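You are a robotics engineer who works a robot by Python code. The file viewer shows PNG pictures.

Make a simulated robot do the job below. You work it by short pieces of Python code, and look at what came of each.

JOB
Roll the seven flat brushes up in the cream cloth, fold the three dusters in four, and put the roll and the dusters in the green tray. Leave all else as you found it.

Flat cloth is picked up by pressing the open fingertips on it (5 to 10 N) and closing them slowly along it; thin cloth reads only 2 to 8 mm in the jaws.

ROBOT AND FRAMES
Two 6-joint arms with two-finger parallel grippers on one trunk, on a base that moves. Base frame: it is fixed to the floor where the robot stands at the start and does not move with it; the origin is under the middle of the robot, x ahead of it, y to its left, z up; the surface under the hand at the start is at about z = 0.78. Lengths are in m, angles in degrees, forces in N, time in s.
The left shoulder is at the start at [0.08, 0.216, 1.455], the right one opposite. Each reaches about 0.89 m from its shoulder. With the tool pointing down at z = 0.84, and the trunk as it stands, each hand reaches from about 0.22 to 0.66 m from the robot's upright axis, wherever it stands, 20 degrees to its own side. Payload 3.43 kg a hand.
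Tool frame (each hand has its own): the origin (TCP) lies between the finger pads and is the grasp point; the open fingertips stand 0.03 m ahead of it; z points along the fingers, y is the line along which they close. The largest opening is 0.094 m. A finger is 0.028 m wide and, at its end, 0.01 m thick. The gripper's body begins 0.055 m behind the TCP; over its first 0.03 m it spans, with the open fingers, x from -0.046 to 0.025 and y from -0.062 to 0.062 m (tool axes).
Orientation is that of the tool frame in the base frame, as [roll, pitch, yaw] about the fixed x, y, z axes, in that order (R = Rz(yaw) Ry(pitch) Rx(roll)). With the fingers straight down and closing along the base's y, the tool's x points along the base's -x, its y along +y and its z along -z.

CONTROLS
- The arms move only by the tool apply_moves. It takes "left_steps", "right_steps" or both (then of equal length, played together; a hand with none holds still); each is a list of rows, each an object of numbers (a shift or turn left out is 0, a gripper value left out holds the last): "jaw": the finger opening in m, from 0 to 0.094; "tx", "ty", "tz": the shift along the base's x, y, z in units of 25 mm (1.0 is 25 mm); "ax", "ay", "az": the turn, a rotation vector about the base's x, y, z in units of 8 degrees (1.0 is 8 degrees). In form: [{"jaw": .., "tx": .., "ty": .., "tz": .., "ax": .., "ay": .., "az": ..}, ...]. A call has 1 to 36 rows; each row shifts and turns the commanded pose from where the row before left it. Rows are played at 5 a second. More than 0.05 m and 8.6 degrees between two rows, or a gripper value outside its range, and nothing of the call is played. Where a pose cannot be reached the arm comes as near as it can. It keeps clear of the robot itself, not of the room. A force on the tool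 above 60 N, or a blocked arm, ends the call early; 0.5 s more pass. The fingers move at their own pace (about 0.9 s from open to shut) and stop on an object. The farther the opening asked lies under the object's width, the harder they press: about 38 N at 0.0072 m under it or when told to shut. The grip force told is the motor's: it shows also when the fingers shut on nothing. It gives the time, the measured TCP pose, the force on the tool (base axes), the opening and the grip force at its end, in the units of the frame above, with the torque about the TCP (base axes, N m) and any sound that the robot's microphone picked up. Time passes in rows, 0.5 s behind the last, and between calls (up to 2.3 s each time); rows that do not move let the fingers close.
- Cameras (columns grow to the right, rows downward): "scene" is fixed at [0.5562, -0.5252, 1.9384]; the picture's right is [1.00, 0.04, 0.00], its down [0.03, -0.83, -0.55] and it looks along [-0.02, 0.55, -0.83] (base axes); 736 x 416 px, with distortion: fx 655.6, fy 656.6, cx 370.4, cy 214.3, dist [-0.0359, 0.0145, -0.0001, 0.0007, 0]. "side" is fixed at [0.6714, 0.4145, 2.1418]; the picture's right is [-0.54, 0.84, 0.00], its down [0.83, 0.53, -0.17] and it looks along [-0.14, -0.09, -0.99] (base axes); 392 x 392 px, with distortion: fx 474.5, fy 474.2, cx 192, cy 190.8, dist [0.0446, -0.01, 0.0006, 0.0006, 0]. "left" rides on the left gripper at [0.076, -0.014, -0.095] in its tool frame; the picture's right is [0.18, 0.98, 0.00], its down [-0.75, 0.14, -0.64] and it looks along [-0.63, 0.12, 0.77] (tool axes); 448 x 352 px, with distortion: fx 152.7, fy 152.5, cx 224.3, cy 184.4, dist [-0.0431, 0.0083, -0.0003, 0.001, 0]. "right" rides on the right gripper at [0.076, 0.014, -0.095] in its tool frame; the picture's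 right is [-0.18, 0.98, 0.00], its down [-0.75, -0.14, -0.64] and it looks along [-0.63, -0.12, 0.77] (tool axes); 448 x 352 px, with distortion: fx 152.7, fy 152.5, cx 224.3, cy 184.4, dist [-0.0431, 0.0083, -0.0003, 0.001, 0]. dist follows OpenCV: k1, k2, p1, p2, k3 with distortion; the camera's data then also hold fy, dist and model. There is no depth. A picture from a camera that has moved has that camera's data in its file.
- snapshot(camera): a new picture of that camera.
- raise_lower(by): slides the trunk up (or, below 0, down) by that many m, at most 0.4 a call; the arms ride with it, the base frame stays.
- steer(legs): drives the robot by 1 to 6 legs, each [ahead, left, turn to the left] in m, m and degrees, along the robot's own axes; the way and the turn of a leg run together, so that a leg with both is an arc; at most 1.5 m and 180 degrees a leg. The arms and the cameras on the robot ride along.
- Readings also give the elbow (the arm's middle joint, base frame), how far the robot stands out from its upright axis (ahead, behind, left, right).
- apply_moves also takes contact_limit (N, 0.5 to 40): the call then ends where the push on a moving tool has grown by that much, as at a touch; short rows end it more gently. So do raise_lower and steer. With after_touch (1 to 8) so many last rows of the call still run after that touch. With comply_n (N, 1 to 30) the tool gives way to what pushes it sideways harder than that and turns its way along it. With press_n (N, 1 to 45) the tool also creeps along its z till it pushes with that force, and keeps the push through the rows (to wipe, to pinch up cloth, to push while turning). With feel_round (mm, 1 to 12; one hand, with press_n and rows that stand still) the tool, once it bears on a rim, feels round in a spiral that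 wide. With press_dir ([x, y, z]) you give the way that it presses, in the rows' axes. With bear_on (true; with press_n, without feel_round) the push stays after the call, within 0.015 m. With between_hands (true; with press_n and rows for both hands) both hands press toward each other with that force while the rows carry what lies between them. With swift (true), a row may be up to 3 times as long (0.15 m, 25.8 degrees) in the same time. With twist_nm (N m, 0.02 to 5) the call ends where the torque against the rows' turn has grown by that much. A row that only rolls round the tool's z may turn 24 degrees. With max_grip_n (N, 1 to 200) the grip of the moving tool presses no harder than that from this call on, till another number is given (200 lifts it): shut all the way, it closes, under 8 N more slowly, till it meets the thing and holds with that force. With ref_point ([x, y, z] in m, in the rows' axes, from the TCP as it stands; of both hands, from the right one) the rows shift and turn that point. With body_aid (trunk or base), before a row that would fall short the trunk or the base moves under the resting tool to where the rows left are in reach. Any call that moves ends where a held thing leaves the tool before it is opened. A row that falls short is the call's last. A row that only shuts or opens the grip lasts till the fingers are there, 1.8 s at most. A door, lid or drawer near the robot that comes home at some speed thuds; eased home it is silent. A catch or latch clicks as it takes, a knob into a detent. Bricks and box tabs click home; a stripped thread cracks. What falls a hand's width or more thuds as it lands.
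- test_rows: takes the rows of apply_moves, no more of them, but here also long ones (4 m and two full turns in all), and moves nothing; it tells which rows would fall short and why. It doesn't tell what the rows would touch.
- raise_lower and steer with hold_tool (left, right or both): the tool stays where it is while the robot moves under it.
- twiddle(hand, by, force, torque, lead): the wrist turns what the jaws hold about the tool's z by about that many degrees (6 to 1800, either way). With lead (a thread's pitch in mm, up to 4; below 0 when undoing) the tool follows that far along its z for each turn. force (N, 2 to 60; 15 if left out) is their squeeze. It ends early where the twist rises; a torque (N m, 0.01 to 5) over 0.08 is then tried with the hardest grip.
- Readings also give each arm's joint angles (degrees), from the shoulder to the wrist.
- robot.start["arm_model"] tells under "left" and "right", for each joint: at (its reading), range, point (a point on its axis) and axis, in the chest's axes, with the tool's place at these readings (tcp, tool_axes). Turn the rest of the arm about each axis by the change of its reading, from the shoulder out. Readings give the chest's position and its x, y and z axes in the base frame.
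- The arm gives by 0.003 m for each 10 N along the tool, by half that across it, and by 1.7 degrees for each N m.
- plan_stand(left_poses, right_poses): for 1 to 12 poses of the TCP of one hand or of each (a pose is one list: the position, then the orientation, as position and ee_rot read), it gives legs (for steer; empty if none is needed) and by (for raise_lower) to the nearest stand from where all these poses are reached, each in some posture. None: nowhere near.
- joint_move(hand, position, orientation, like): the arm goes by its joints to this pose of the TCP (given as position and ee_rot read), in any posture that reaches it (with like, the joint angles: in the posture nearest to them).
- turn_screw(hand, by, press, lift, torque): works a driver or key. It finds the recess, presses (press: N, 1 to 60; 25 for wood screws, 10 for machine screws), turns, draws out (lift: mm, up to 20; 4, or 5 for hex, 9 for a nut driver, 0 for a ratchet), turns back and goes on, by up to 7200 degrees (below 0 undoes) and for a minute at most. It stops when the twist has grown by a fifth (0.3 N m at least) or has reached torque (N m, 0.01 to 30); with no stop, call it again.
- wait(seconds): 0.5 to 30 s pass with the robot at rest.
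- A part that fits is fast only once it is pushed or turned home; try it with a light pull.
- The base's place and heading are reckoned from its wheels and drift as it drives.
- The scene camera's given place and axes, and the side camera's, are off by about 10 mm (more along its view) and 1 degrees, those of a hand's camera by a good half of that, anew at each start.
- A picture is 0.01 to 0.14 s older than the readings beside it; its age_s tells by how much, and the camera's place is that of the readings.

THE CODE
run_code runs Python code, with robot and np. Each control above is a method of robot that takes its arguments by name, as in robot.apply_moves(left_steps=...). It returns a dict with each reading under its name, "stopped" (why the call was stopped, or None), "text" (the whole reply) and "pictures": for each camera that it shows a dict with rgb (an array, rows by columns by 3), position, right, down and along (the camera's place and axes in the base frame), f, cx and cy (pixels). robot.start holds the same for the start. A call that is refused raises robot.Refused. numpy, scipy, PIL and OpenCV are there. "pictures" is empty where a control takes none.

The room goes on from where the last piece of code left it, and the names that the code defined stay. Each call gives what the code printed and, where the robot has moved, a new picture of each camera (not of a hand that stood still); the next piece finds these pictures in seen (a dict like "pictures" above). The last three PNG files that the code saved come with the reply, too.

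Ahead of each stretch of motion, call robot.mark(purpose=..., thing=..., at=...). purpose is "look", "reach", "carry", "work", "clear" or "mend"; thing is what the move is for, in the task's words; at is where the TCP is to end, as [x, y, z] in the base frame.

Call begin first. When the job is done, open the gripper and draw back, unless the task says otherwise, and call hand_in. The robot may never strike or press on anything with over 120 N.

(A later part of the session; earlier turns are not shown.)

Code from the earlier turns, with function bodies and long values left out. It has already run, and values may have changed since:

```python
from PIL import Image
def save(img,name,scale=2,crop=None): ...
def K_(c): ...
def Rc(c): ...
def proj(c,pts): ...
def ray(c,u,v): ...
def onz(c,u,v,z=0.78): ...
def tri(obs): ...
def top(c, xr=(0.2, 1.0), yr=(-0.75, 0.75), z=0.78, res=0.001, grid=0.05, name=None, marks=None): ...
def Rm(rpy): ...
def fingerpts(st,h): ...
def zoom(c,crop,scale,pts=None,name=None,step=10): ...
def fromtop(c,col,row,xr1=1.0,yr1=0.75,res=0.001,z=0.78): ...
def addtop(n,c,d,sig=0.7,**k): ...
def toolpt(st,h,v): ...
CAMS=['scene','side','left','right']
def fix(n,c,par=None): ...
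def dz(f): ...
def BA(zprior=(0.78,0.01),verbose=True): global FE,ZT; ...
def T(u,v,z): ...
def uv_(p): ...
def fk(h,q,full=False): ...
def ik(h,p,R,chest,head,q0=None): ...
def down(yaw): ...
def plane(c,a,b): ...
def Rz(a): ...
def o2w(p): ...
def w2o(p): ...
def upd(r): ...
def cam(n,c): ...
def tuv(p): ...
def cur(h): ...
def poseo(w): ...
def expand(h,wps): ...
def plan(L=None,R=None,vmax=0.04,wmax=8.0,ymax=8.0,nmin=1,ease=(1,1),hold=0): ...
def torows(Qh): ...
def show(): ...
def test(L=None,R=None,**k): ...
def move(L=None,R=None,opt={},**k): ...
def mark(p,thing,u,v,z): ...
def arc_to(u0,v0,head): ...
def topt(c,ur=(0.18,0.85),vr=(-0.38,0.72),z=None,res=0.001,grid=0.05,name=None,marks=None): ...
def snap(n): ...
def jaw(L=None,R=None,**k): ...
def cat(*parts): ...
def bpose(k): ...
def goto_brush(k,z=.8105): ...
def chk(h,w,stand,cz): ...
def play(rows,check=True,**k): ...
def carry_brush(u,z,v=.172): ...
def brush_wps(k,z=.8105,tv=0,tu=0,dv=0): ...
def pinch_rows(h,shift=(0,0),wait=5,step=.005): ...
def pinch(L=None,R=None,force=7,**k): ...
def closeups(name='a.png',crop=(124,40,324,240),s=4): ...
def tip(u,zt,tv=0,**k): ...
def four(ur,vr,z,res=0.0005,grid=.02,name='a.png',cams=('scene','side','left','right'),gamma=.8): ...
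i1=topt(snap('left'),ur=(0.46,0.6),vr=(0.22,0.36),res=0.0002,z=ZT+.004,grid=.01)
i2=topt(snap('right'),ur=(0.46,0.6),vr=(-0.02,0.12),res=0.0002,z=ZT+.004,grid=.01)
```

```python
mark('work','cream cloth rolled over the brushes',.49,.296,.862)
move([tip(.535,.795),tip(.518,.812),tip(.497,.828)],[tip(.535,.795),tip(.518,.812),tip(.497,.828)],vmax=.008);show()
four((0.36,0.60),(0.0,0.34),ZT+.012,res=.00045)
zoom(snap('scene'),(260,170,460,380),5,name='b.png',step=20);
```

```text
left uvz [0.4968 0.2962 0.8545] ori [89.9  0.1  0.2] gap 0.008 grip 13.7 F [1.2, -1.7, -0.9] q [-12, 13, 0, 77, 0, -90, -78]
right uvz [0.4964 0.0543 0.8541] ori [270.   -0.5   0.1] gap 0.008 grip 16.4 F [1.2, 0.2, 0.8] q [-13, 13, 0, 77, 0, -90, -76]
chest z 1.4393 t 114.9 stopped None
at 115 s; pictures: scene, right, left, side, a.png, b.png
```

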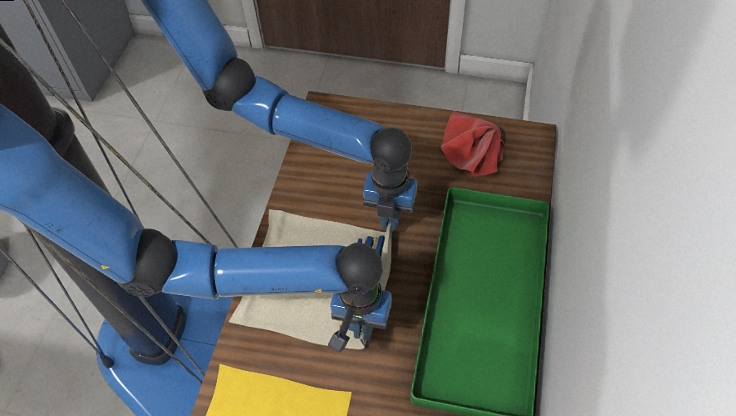

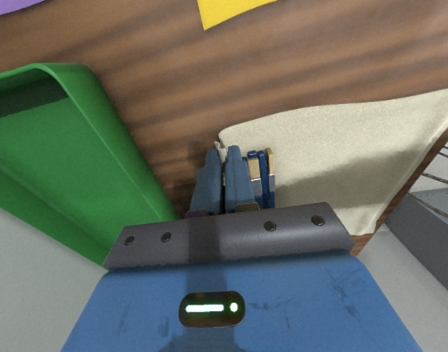

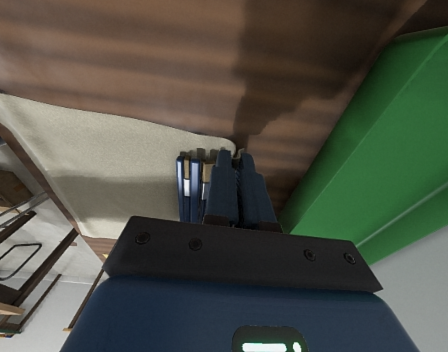

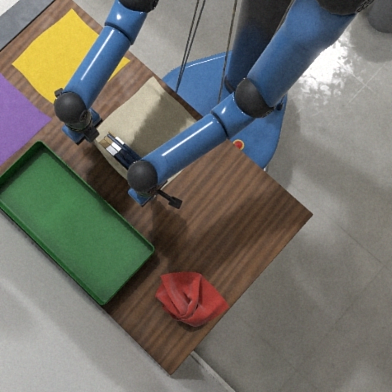

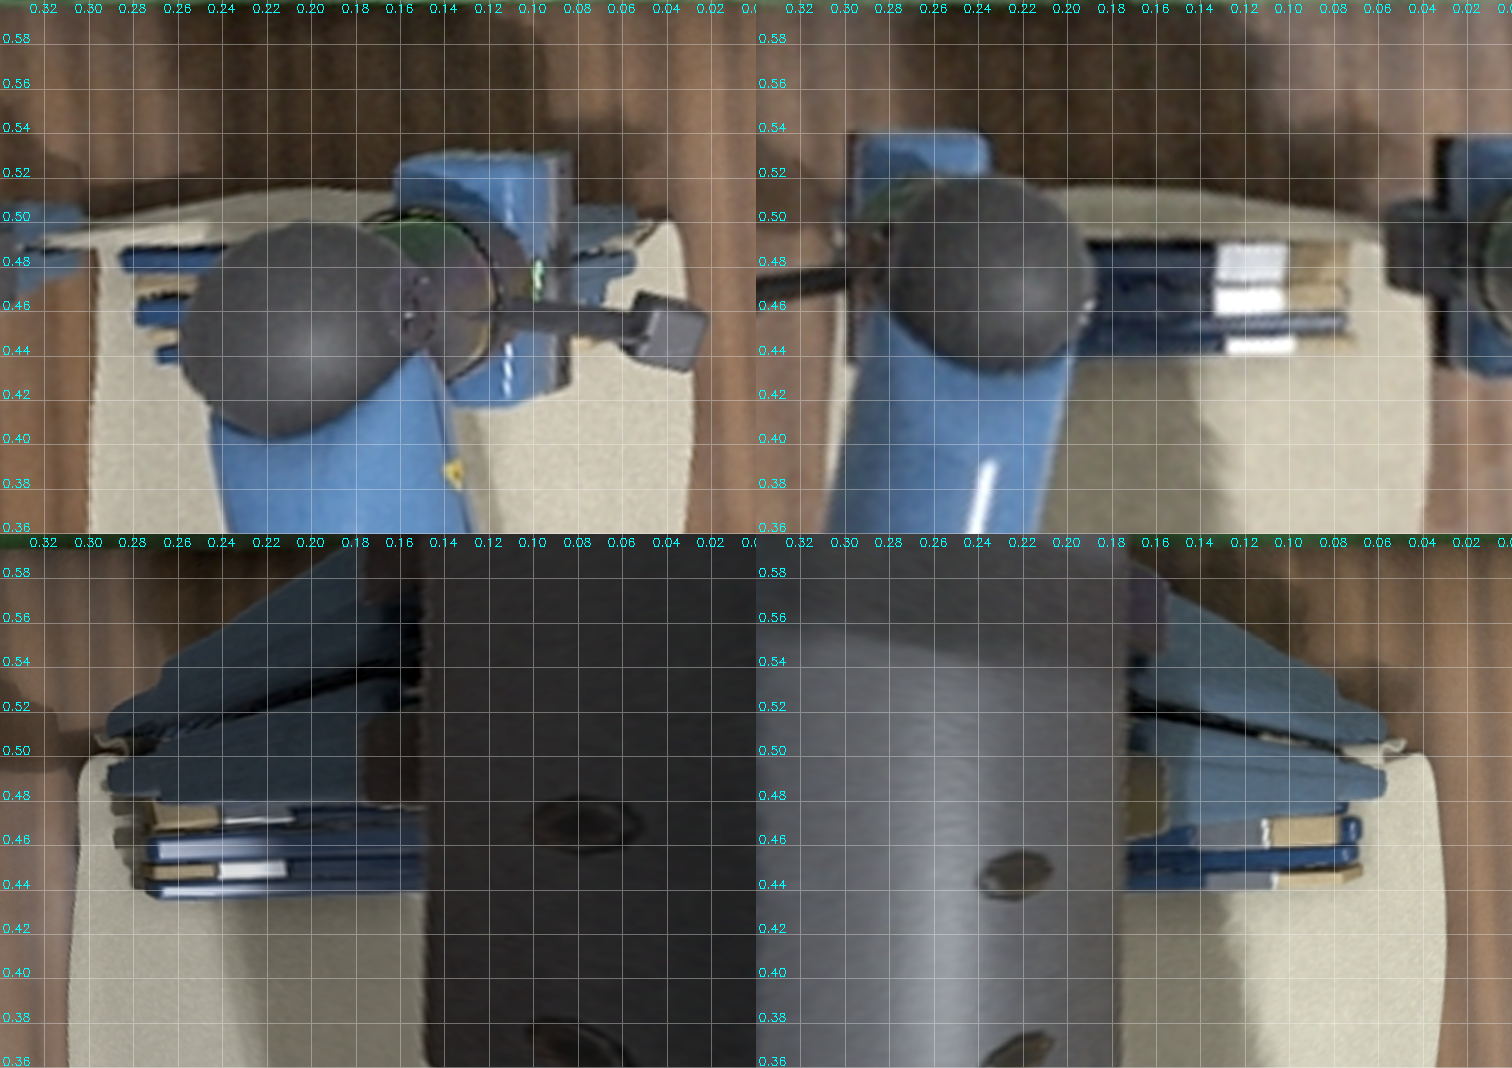

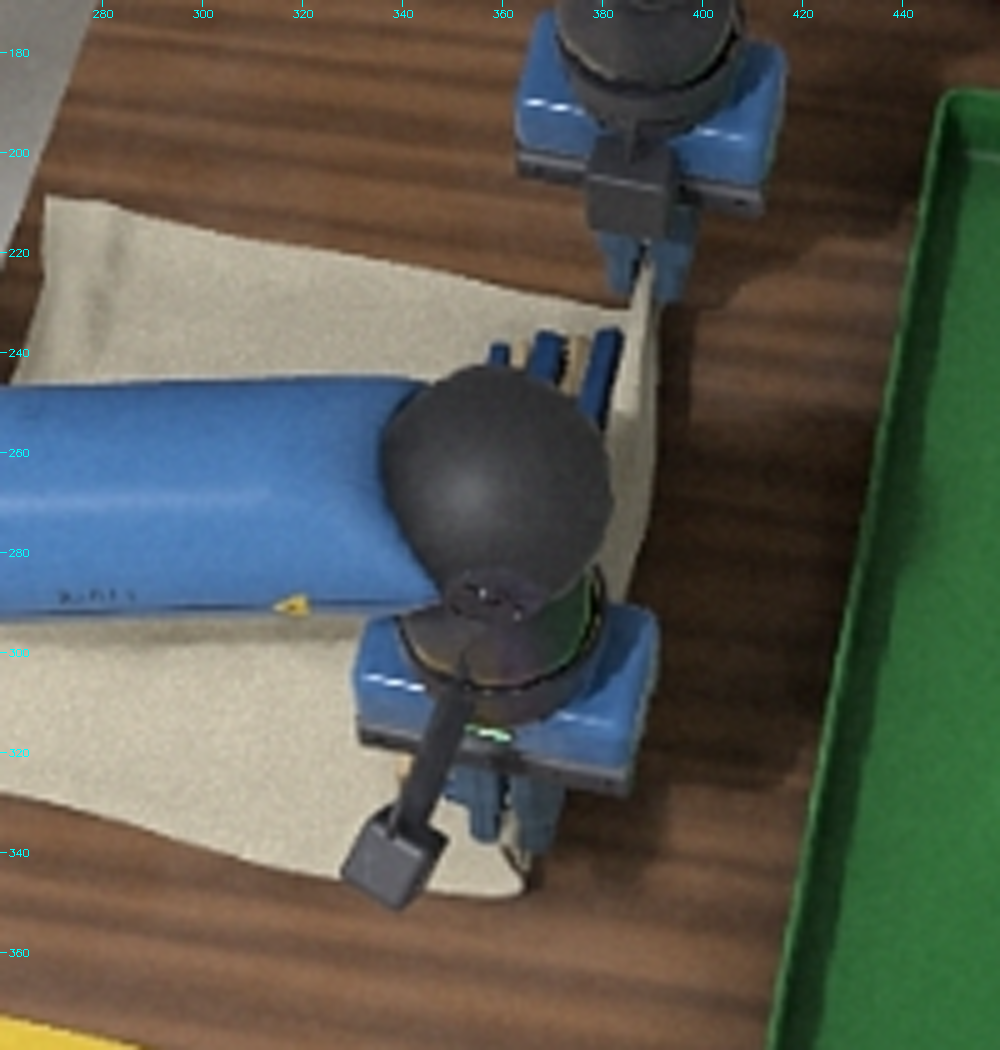

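```python
move([tip(.480,.829,-10),tip(.462,.822,-21),tip(.450,.812,-30)],[tip(.480,.829,-10),tip(.462,.822,-21),tip(.450,.812,-30)],vmax=.009,wmax=6);show()
four((0.36,0.60),(0.0,0.34),ZT+.015,res=.00045)
zoom(snap('scene'),(260,170,460,380),5,name='b.png',step=20);closeups('c.png')
```

```text
left uvz [0.4347 0.2963 0.8383] ori [ 90.   -0.  -30.1] gap 0.0076 grip 13.7 F [1.6, 0.6, 1.3] q [-19, -12, 0, 97, -11, -57, -68]
right uvz [0.435  0.0543 0.8383] ori [270.3   0.2 -30. ] gap 0.008 grip 16.6 F [1.6, 0.7, 0.2] q [-20, -11, 0, 97, -12, -58, -66]
chest z 1.4394 t 117.2 stopped None
at 117 s; pictures: scene, right, left, side, a.png, b.png, c.png
```

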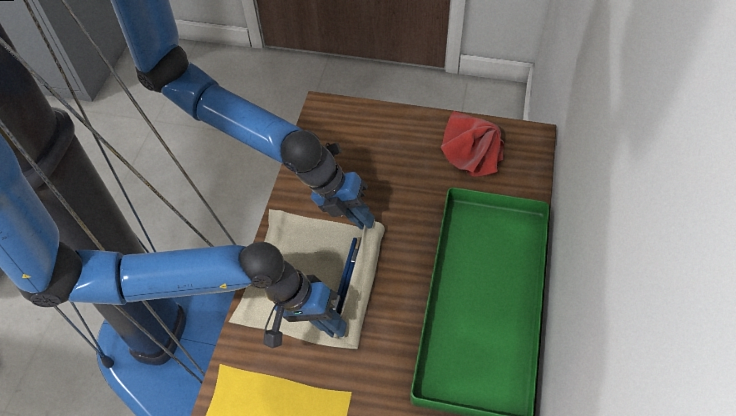

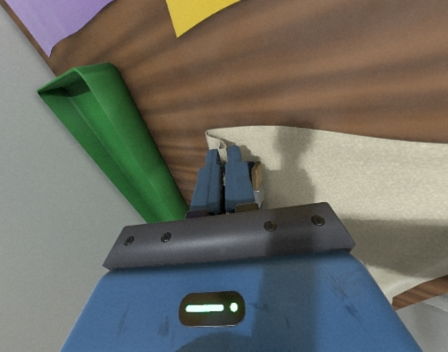

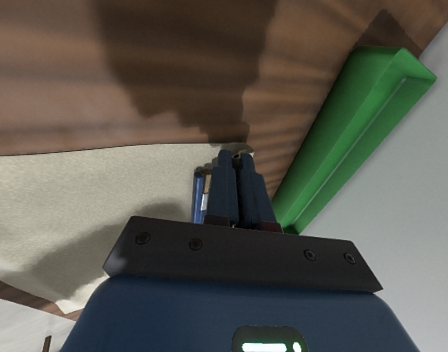

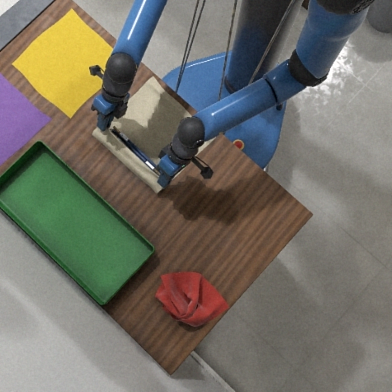

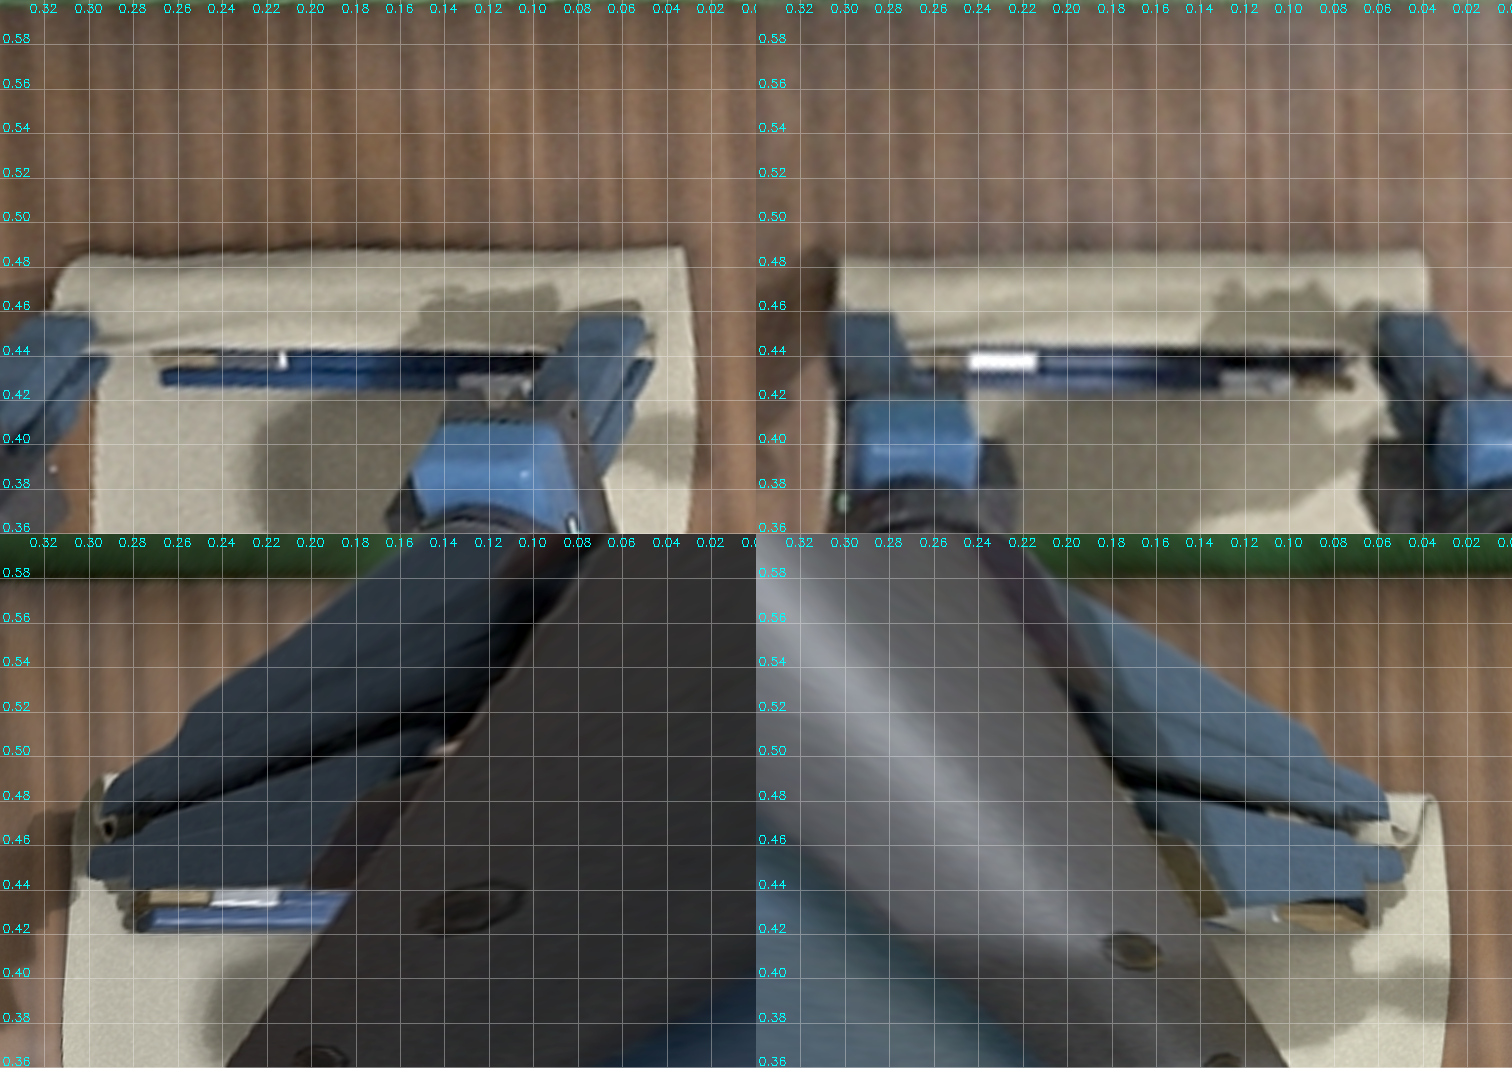

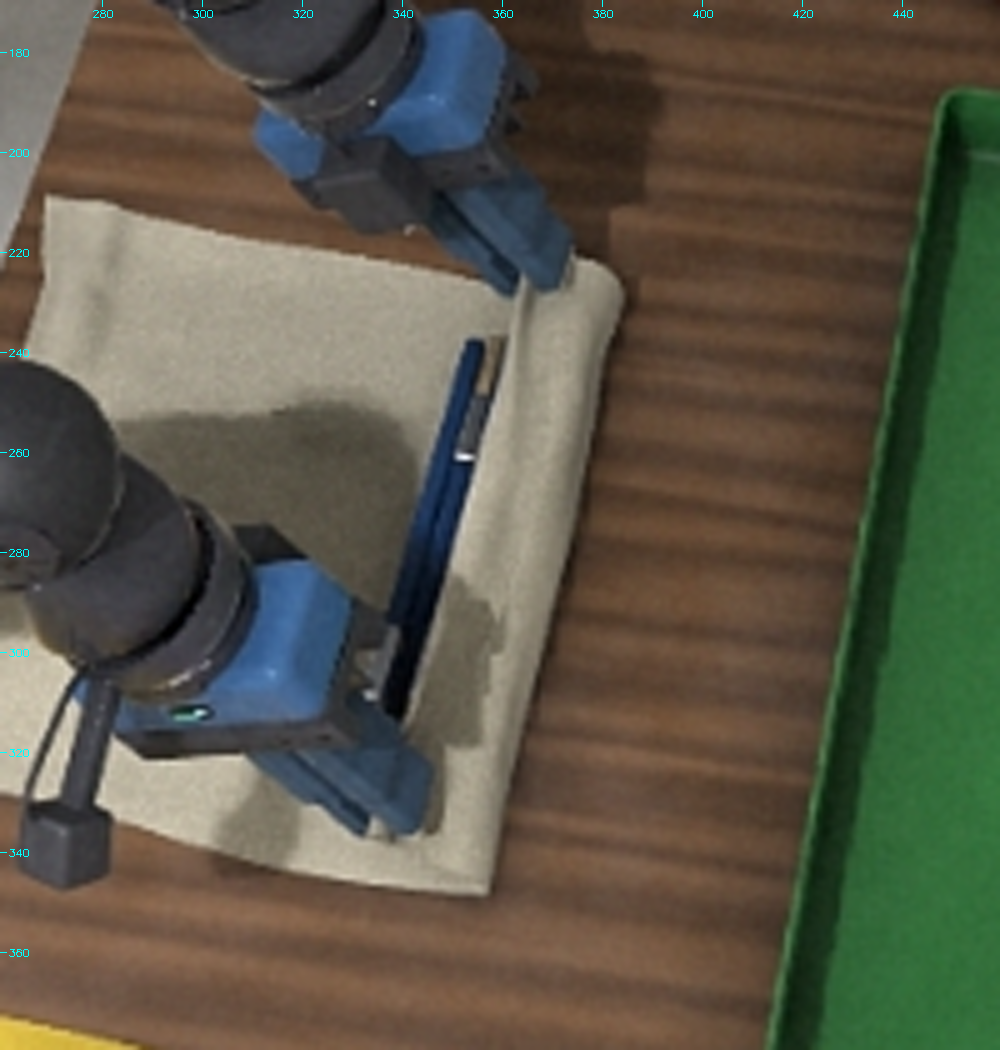

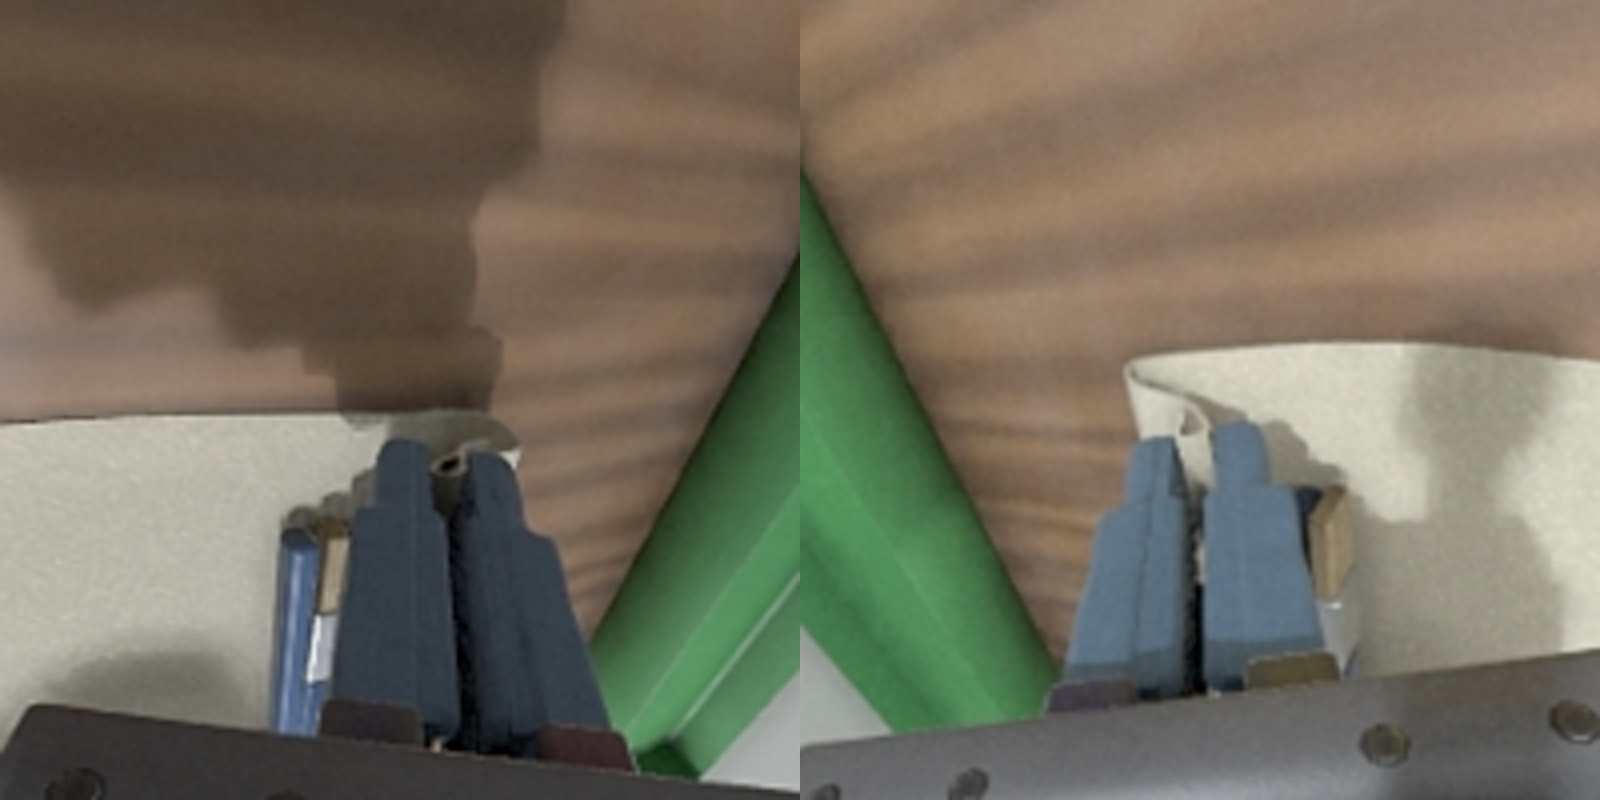

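```python
mark('clear','cream cloth',.27,.28,.84)
rows,Q=plan([dict(dz=.004,du=.002,dv=.002,jaw=.026)],[dict(dz=.004,du=.002,dv=-.003,jaw=.026)],hold=2);play(rows)
mark('reach','cream cloth near edge',.262,.28,.812)
move([tip(.405,.816,-27),tip(.36,.826,-16,jaw=.034),tip(.29,.82,-3,v=.285)],[tip(.405,.816,-27),tip(.36,.826,-16,jaw=.034),tip(.29,.82,-3,v=.062)],vmax=.022);show()
four((0.2,0.52),(0.0,0.34),ZT+.004,res=.00045)
zoom(snap('scene'),(220,170,420,380),5,name='b.png',step=20);closeups('c.png',crop=(64,60,384,260),s=2.5)
```

```text
left uvz [0.288  0.2852 0.8502] ori [90. -0. -3.] gap 0.0338 grip 0.1 F [0.6, -0.1, -0.2] q [-26, -20, 0, 111, -1, -88, -64]
right uvz [0.2877 0.0624 0.8503] ori [270.3  -0.4  -3.3] gap 0.0338 grip 0.1 F [2.1, -0.5, 1.6] q [-28, -20, 0, 111, -2, -88, -62]
chest z 1.4394 t 121.0 stopped None
at 121 s; pictures: scene, right, left, side, a.png, b.png, c.png
```

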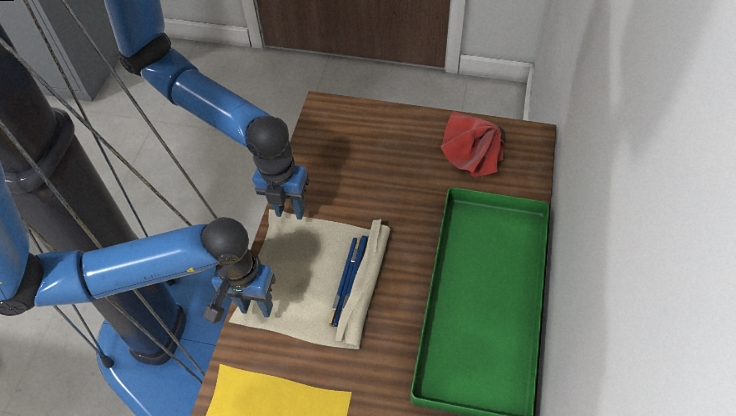

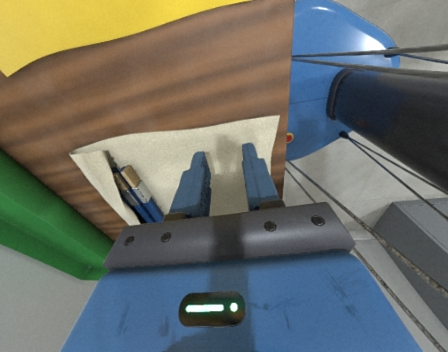

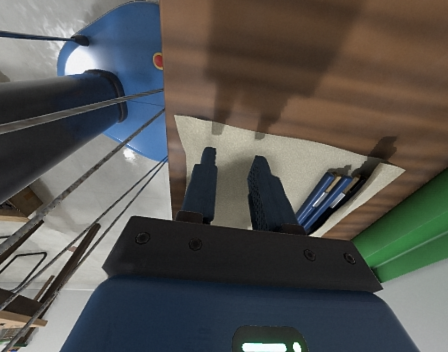

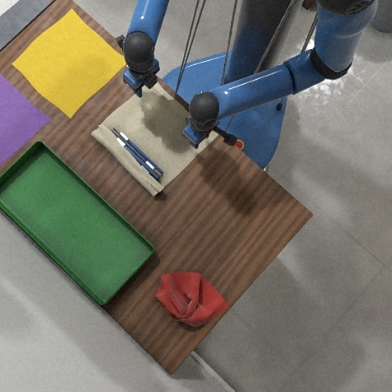

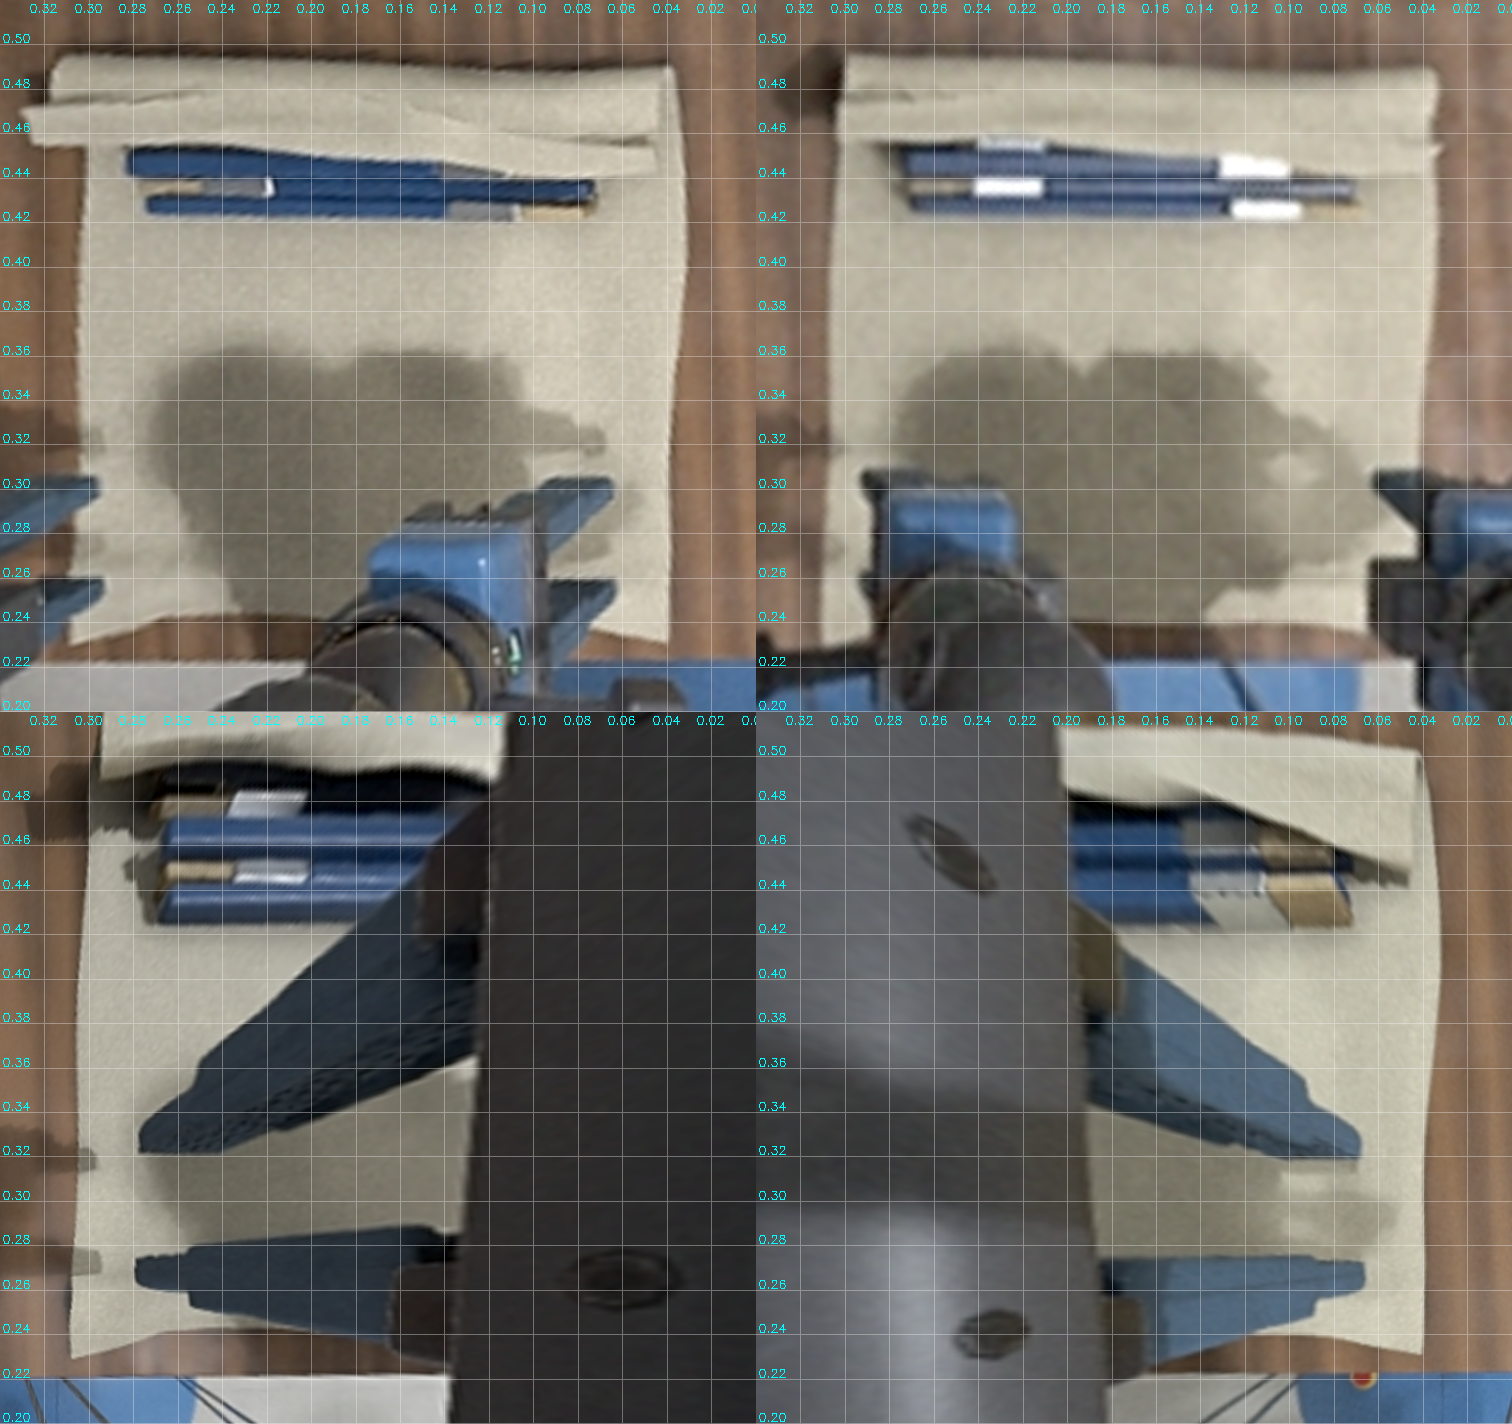

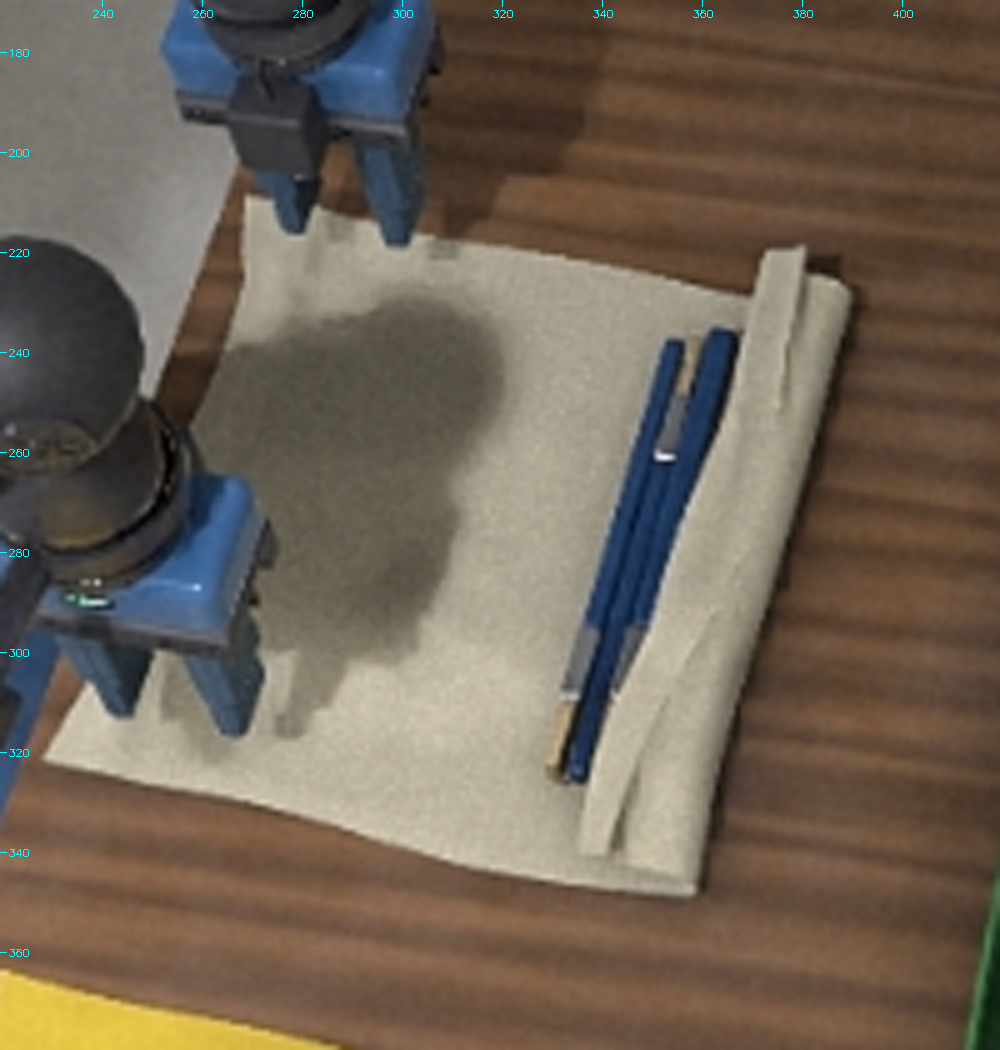

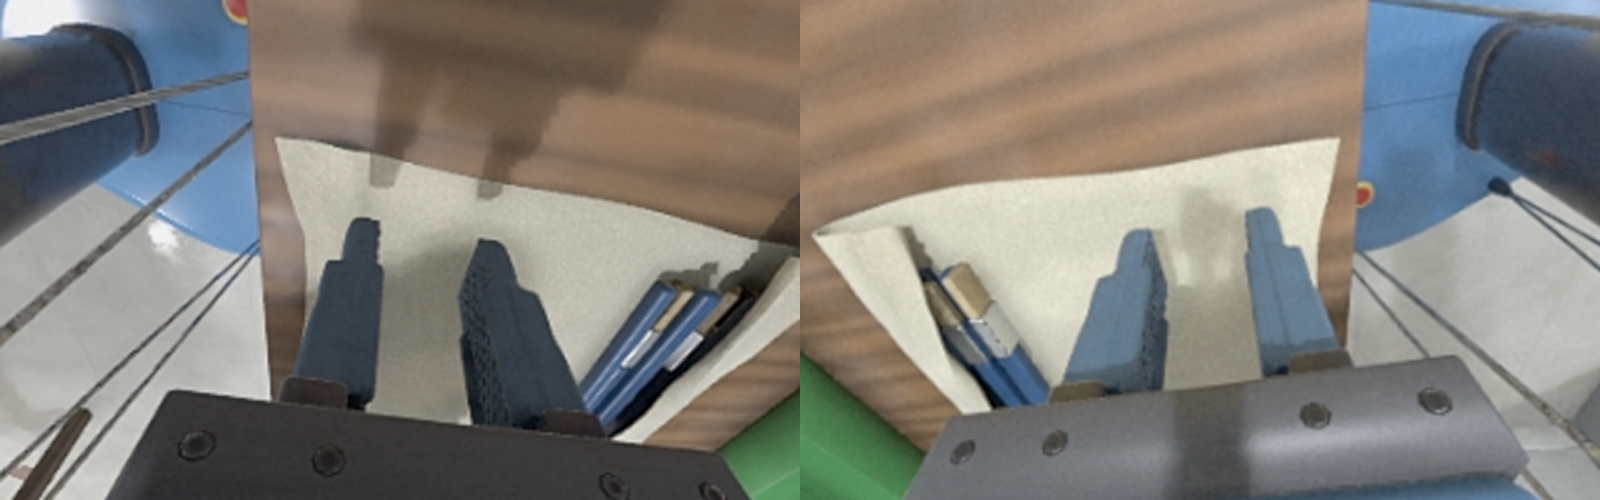

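```python
def avg(n,k=4):
    cs_=[snap(n) for _ in range(k)]; c=dict(cs_[0]); c['rgb']=np.mean([x['rgb'] for x in cs_],0).astype(np.uint8); return c
A={n:avg(n) for n in CAMS}
zoom(A['scene'],(320,205,410,360),8,name='a.png',step=10)
zoom(A['side'],(85,115,180,205),12,name='b.png',step=10)
i1=zoom(A['left'],(290,140,420,250),7,step=10);i2=zoom(A['right'],(55,130,185,240),7,step=10)
Image.fromarray((255*(np.hstack([i1,i2])/255.)**.8).astype(np.uint8)).save('c.png')
```

```text
at 121 s; pictures: a.png, b.png, c.png
```

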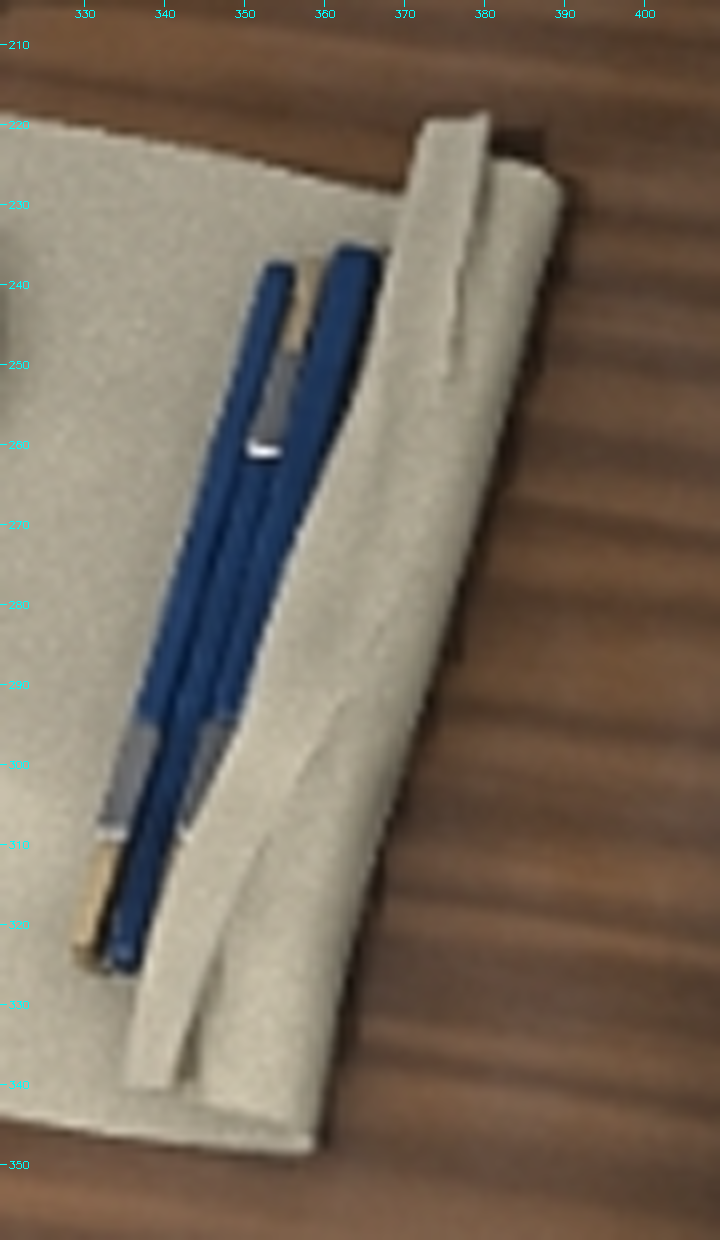

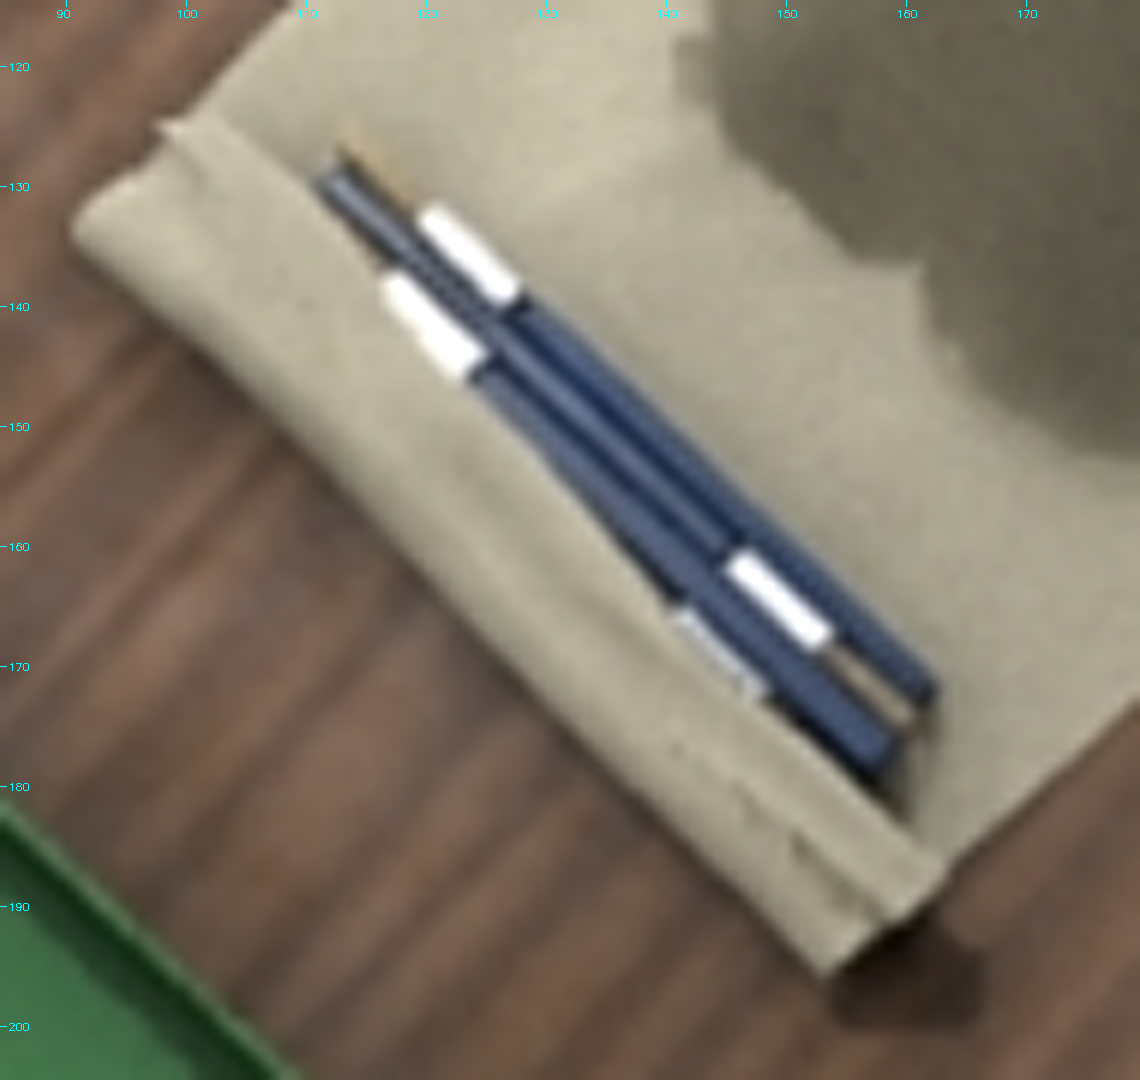

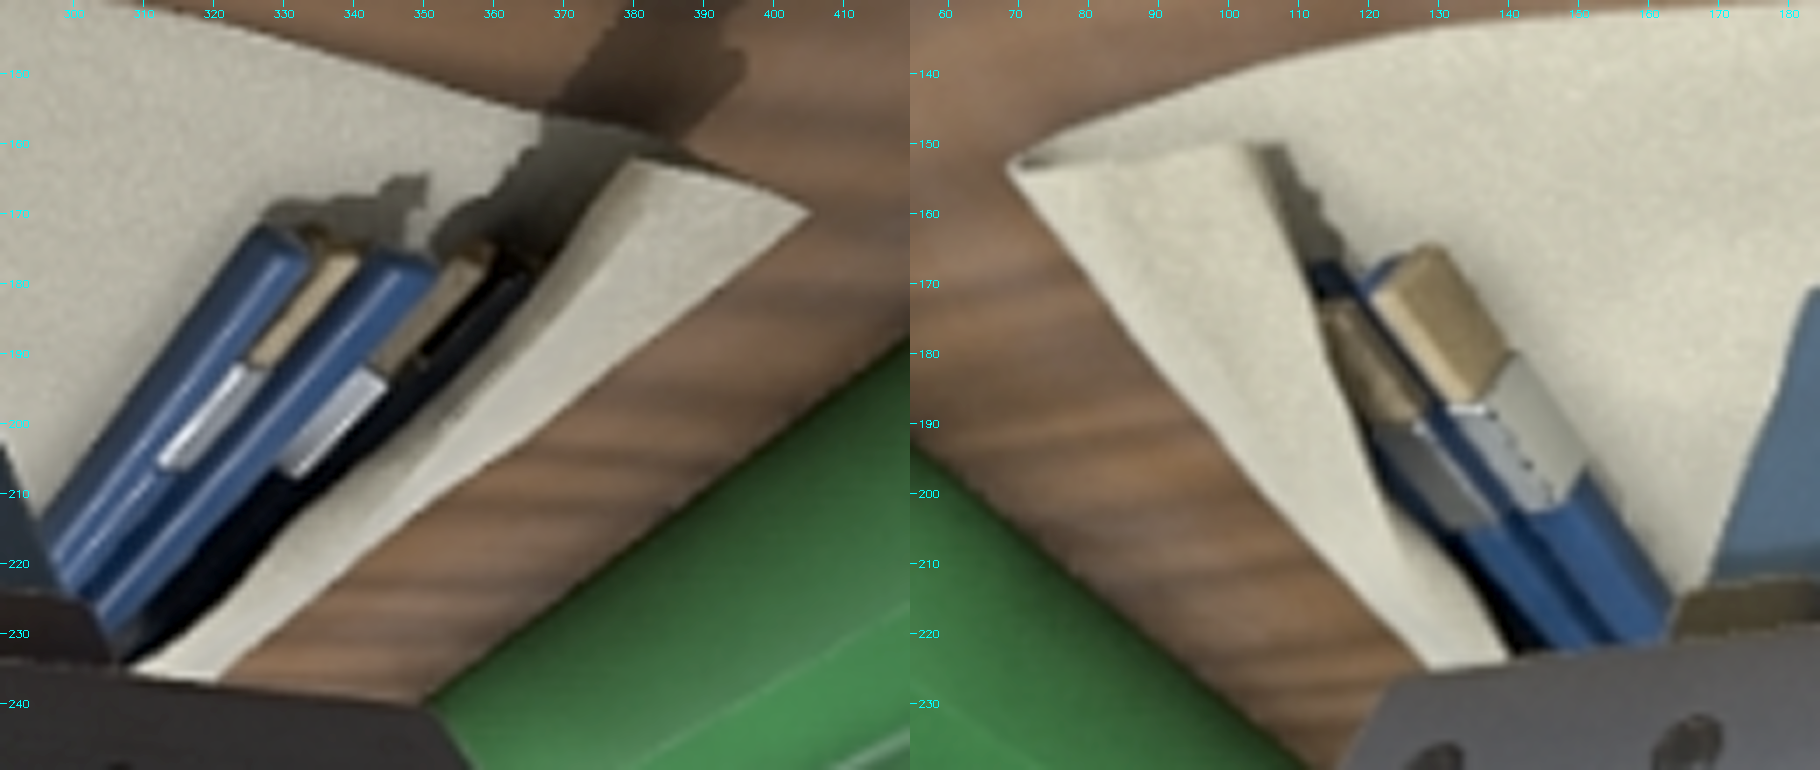

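```python
def tr(**k):
    p,r=tri([(A[n],*uv) for n,uv in k.items()]); return np.round(tuv(p),4),r
print('L edge',tr(scene=(380.5,218.7),side=(158.7,191),left=(405.3,160)))
print('L fold',tr(scene=(372.5,219.7),side=(163.5,187),left=(380,152)))
print('R edge',tr(scene=(341,340.3),side=(97.7,125)))
print('R fold',tr(scene=(335,340),side=(102,124),right=(103,150)))
print('R pocket',tr(scene=(358.5,347.5),side=(90.5,133.5),right=(68.5,153)))
print('brush3 end',tr(scene=(364,236),side=(157.5,177.5),left=(347,167.5)))
print('brush1 end',tr(scene=(354.5,238),side=(161.5,172),left=(331,166)))
print('ferr',tr(scene=(352,260.5),side=(145.5,161),left=(314,206)))
for n,uvs in (('scene',[(375.5,251),(362.5,291.5),(355,301),(348.5,319)]),):
    for z in(.805,.812,.82): print(z,[np.round(tuv(onz(A[n],*x,z))[:2],3) for x in uvs])
```

```text
L edge (array([0.4761, 0.3103, 0.8114]), [array([0.3, 0.5]), array([1.3, 0.9]), array([-2. ,  3.5])])
L fold (array([0.4574, 0.3105, 0.7988]), [array([-0.4,  1.3]), array([1.4, 1. ]), array([0.6, 2.9])])
R edge (array([0.4569, 0.0391, 0.8008]), [array([-0.2, -0. ]), array([-0.1,  0.1])])
R fold (array([0.4436, 0.0427, 0.7869]), [array([-0.1,  0.1]), array([0.6, 0.2]), array([-1.6, -0.6])])
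R pocket (array([0.4895, 0.0377, 0.7892]), [array([-0.5, -0.7]), array([-0.3,  0.3]), array([-0.1, -0.7])])
brush3 end (array([0.4476, 0.277 , 0.7854]), [array([0.1, 1. ]), array([1.6, 1.1]), array([-0.9,  3.3])])
brush1 end (array([0.4282, 0.2727, 0.7801]), [array([0.1, 0.5]), array([1.2, 1.2]), array([-1.6,  3.2])])
ferr (array([0.4368, 0.2132, 0.7918]), [array([-0.1,  0.3]), array([ 0.2, -0.2]), array([ 0.7, -0.1])])
0.805 [array([0.48 , 0.238]), array([0.475, 0.144]), array([0.465, 0.121]), array([0.462, 0.082])]
0.812 [array([0.481, 0.234]), array([0.476, 0.14 ]), array([0.466, 0.118]), array([0.463, 0.079])]
0.82 [array([0.482, 0.229]), array([0.477, 0.136]), array([0.467, 0.114]), array([0.464, 0.075])]
at 121 s; pictures: none, as the robot has not moved
```

```python
print(tr(scene=(380.5,218.7),side=(158.7,191)),tr(scene=(372.5,219.7),side=(163.5,187)),tr(scene=(364,236),side=(157.5,177.5)))
mark('mend','cream cloth cuff',.467,.299,.835)
move([tip(.38,.835,0,v=.295),tip(.467,.826,0,v=.299,jaw=.036,yaw=90,tu=0)],[tip(.38,.835,0,v=.054),tip(.453,.82,0,v=.05,jaw=.034,yaw=270,tu=0)]);show()
closeups('a.png',crop=(154,70,304,220),s=5)
four((0.40,0.52),(0.0,0.34),ZT+.025,res=.0004,name='b.png')
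```

```text
(array([0.4768, 0.3069, 0.8184]), [array([0.3, 0.1]), array([ 0.1, -0.2])]) (array([0.459 , 0.3073, 0.8089]), [array([-0.1,  0. ]), array([-0.,  0.])]) (array([0.4489, 0.2732, 0.7956]), [array([0.2, 0.1]), array([ 0.1, -0.1])])
left uvz [0.4671 0.2994 0.8553] ori [90.   0.1  0.2] gap 0.0369 grip 0.0 F [-0.3, -1.2, 0.4] q [-13, 8, 0, 84, 0, -92, -78]
right uvz [0.4536 0.0493 0.8493] ori [269.9   0.4   0.3] gap 0.0338 grip 0.1 F [2.2, -1.6, 0.3] q [-13, 6, 0, 86, 0, -92, -76]
chest z 1.4394 t 123.1 stopped None
at 123 s; pictures: scene, right, left, side, a.png, b.png
```

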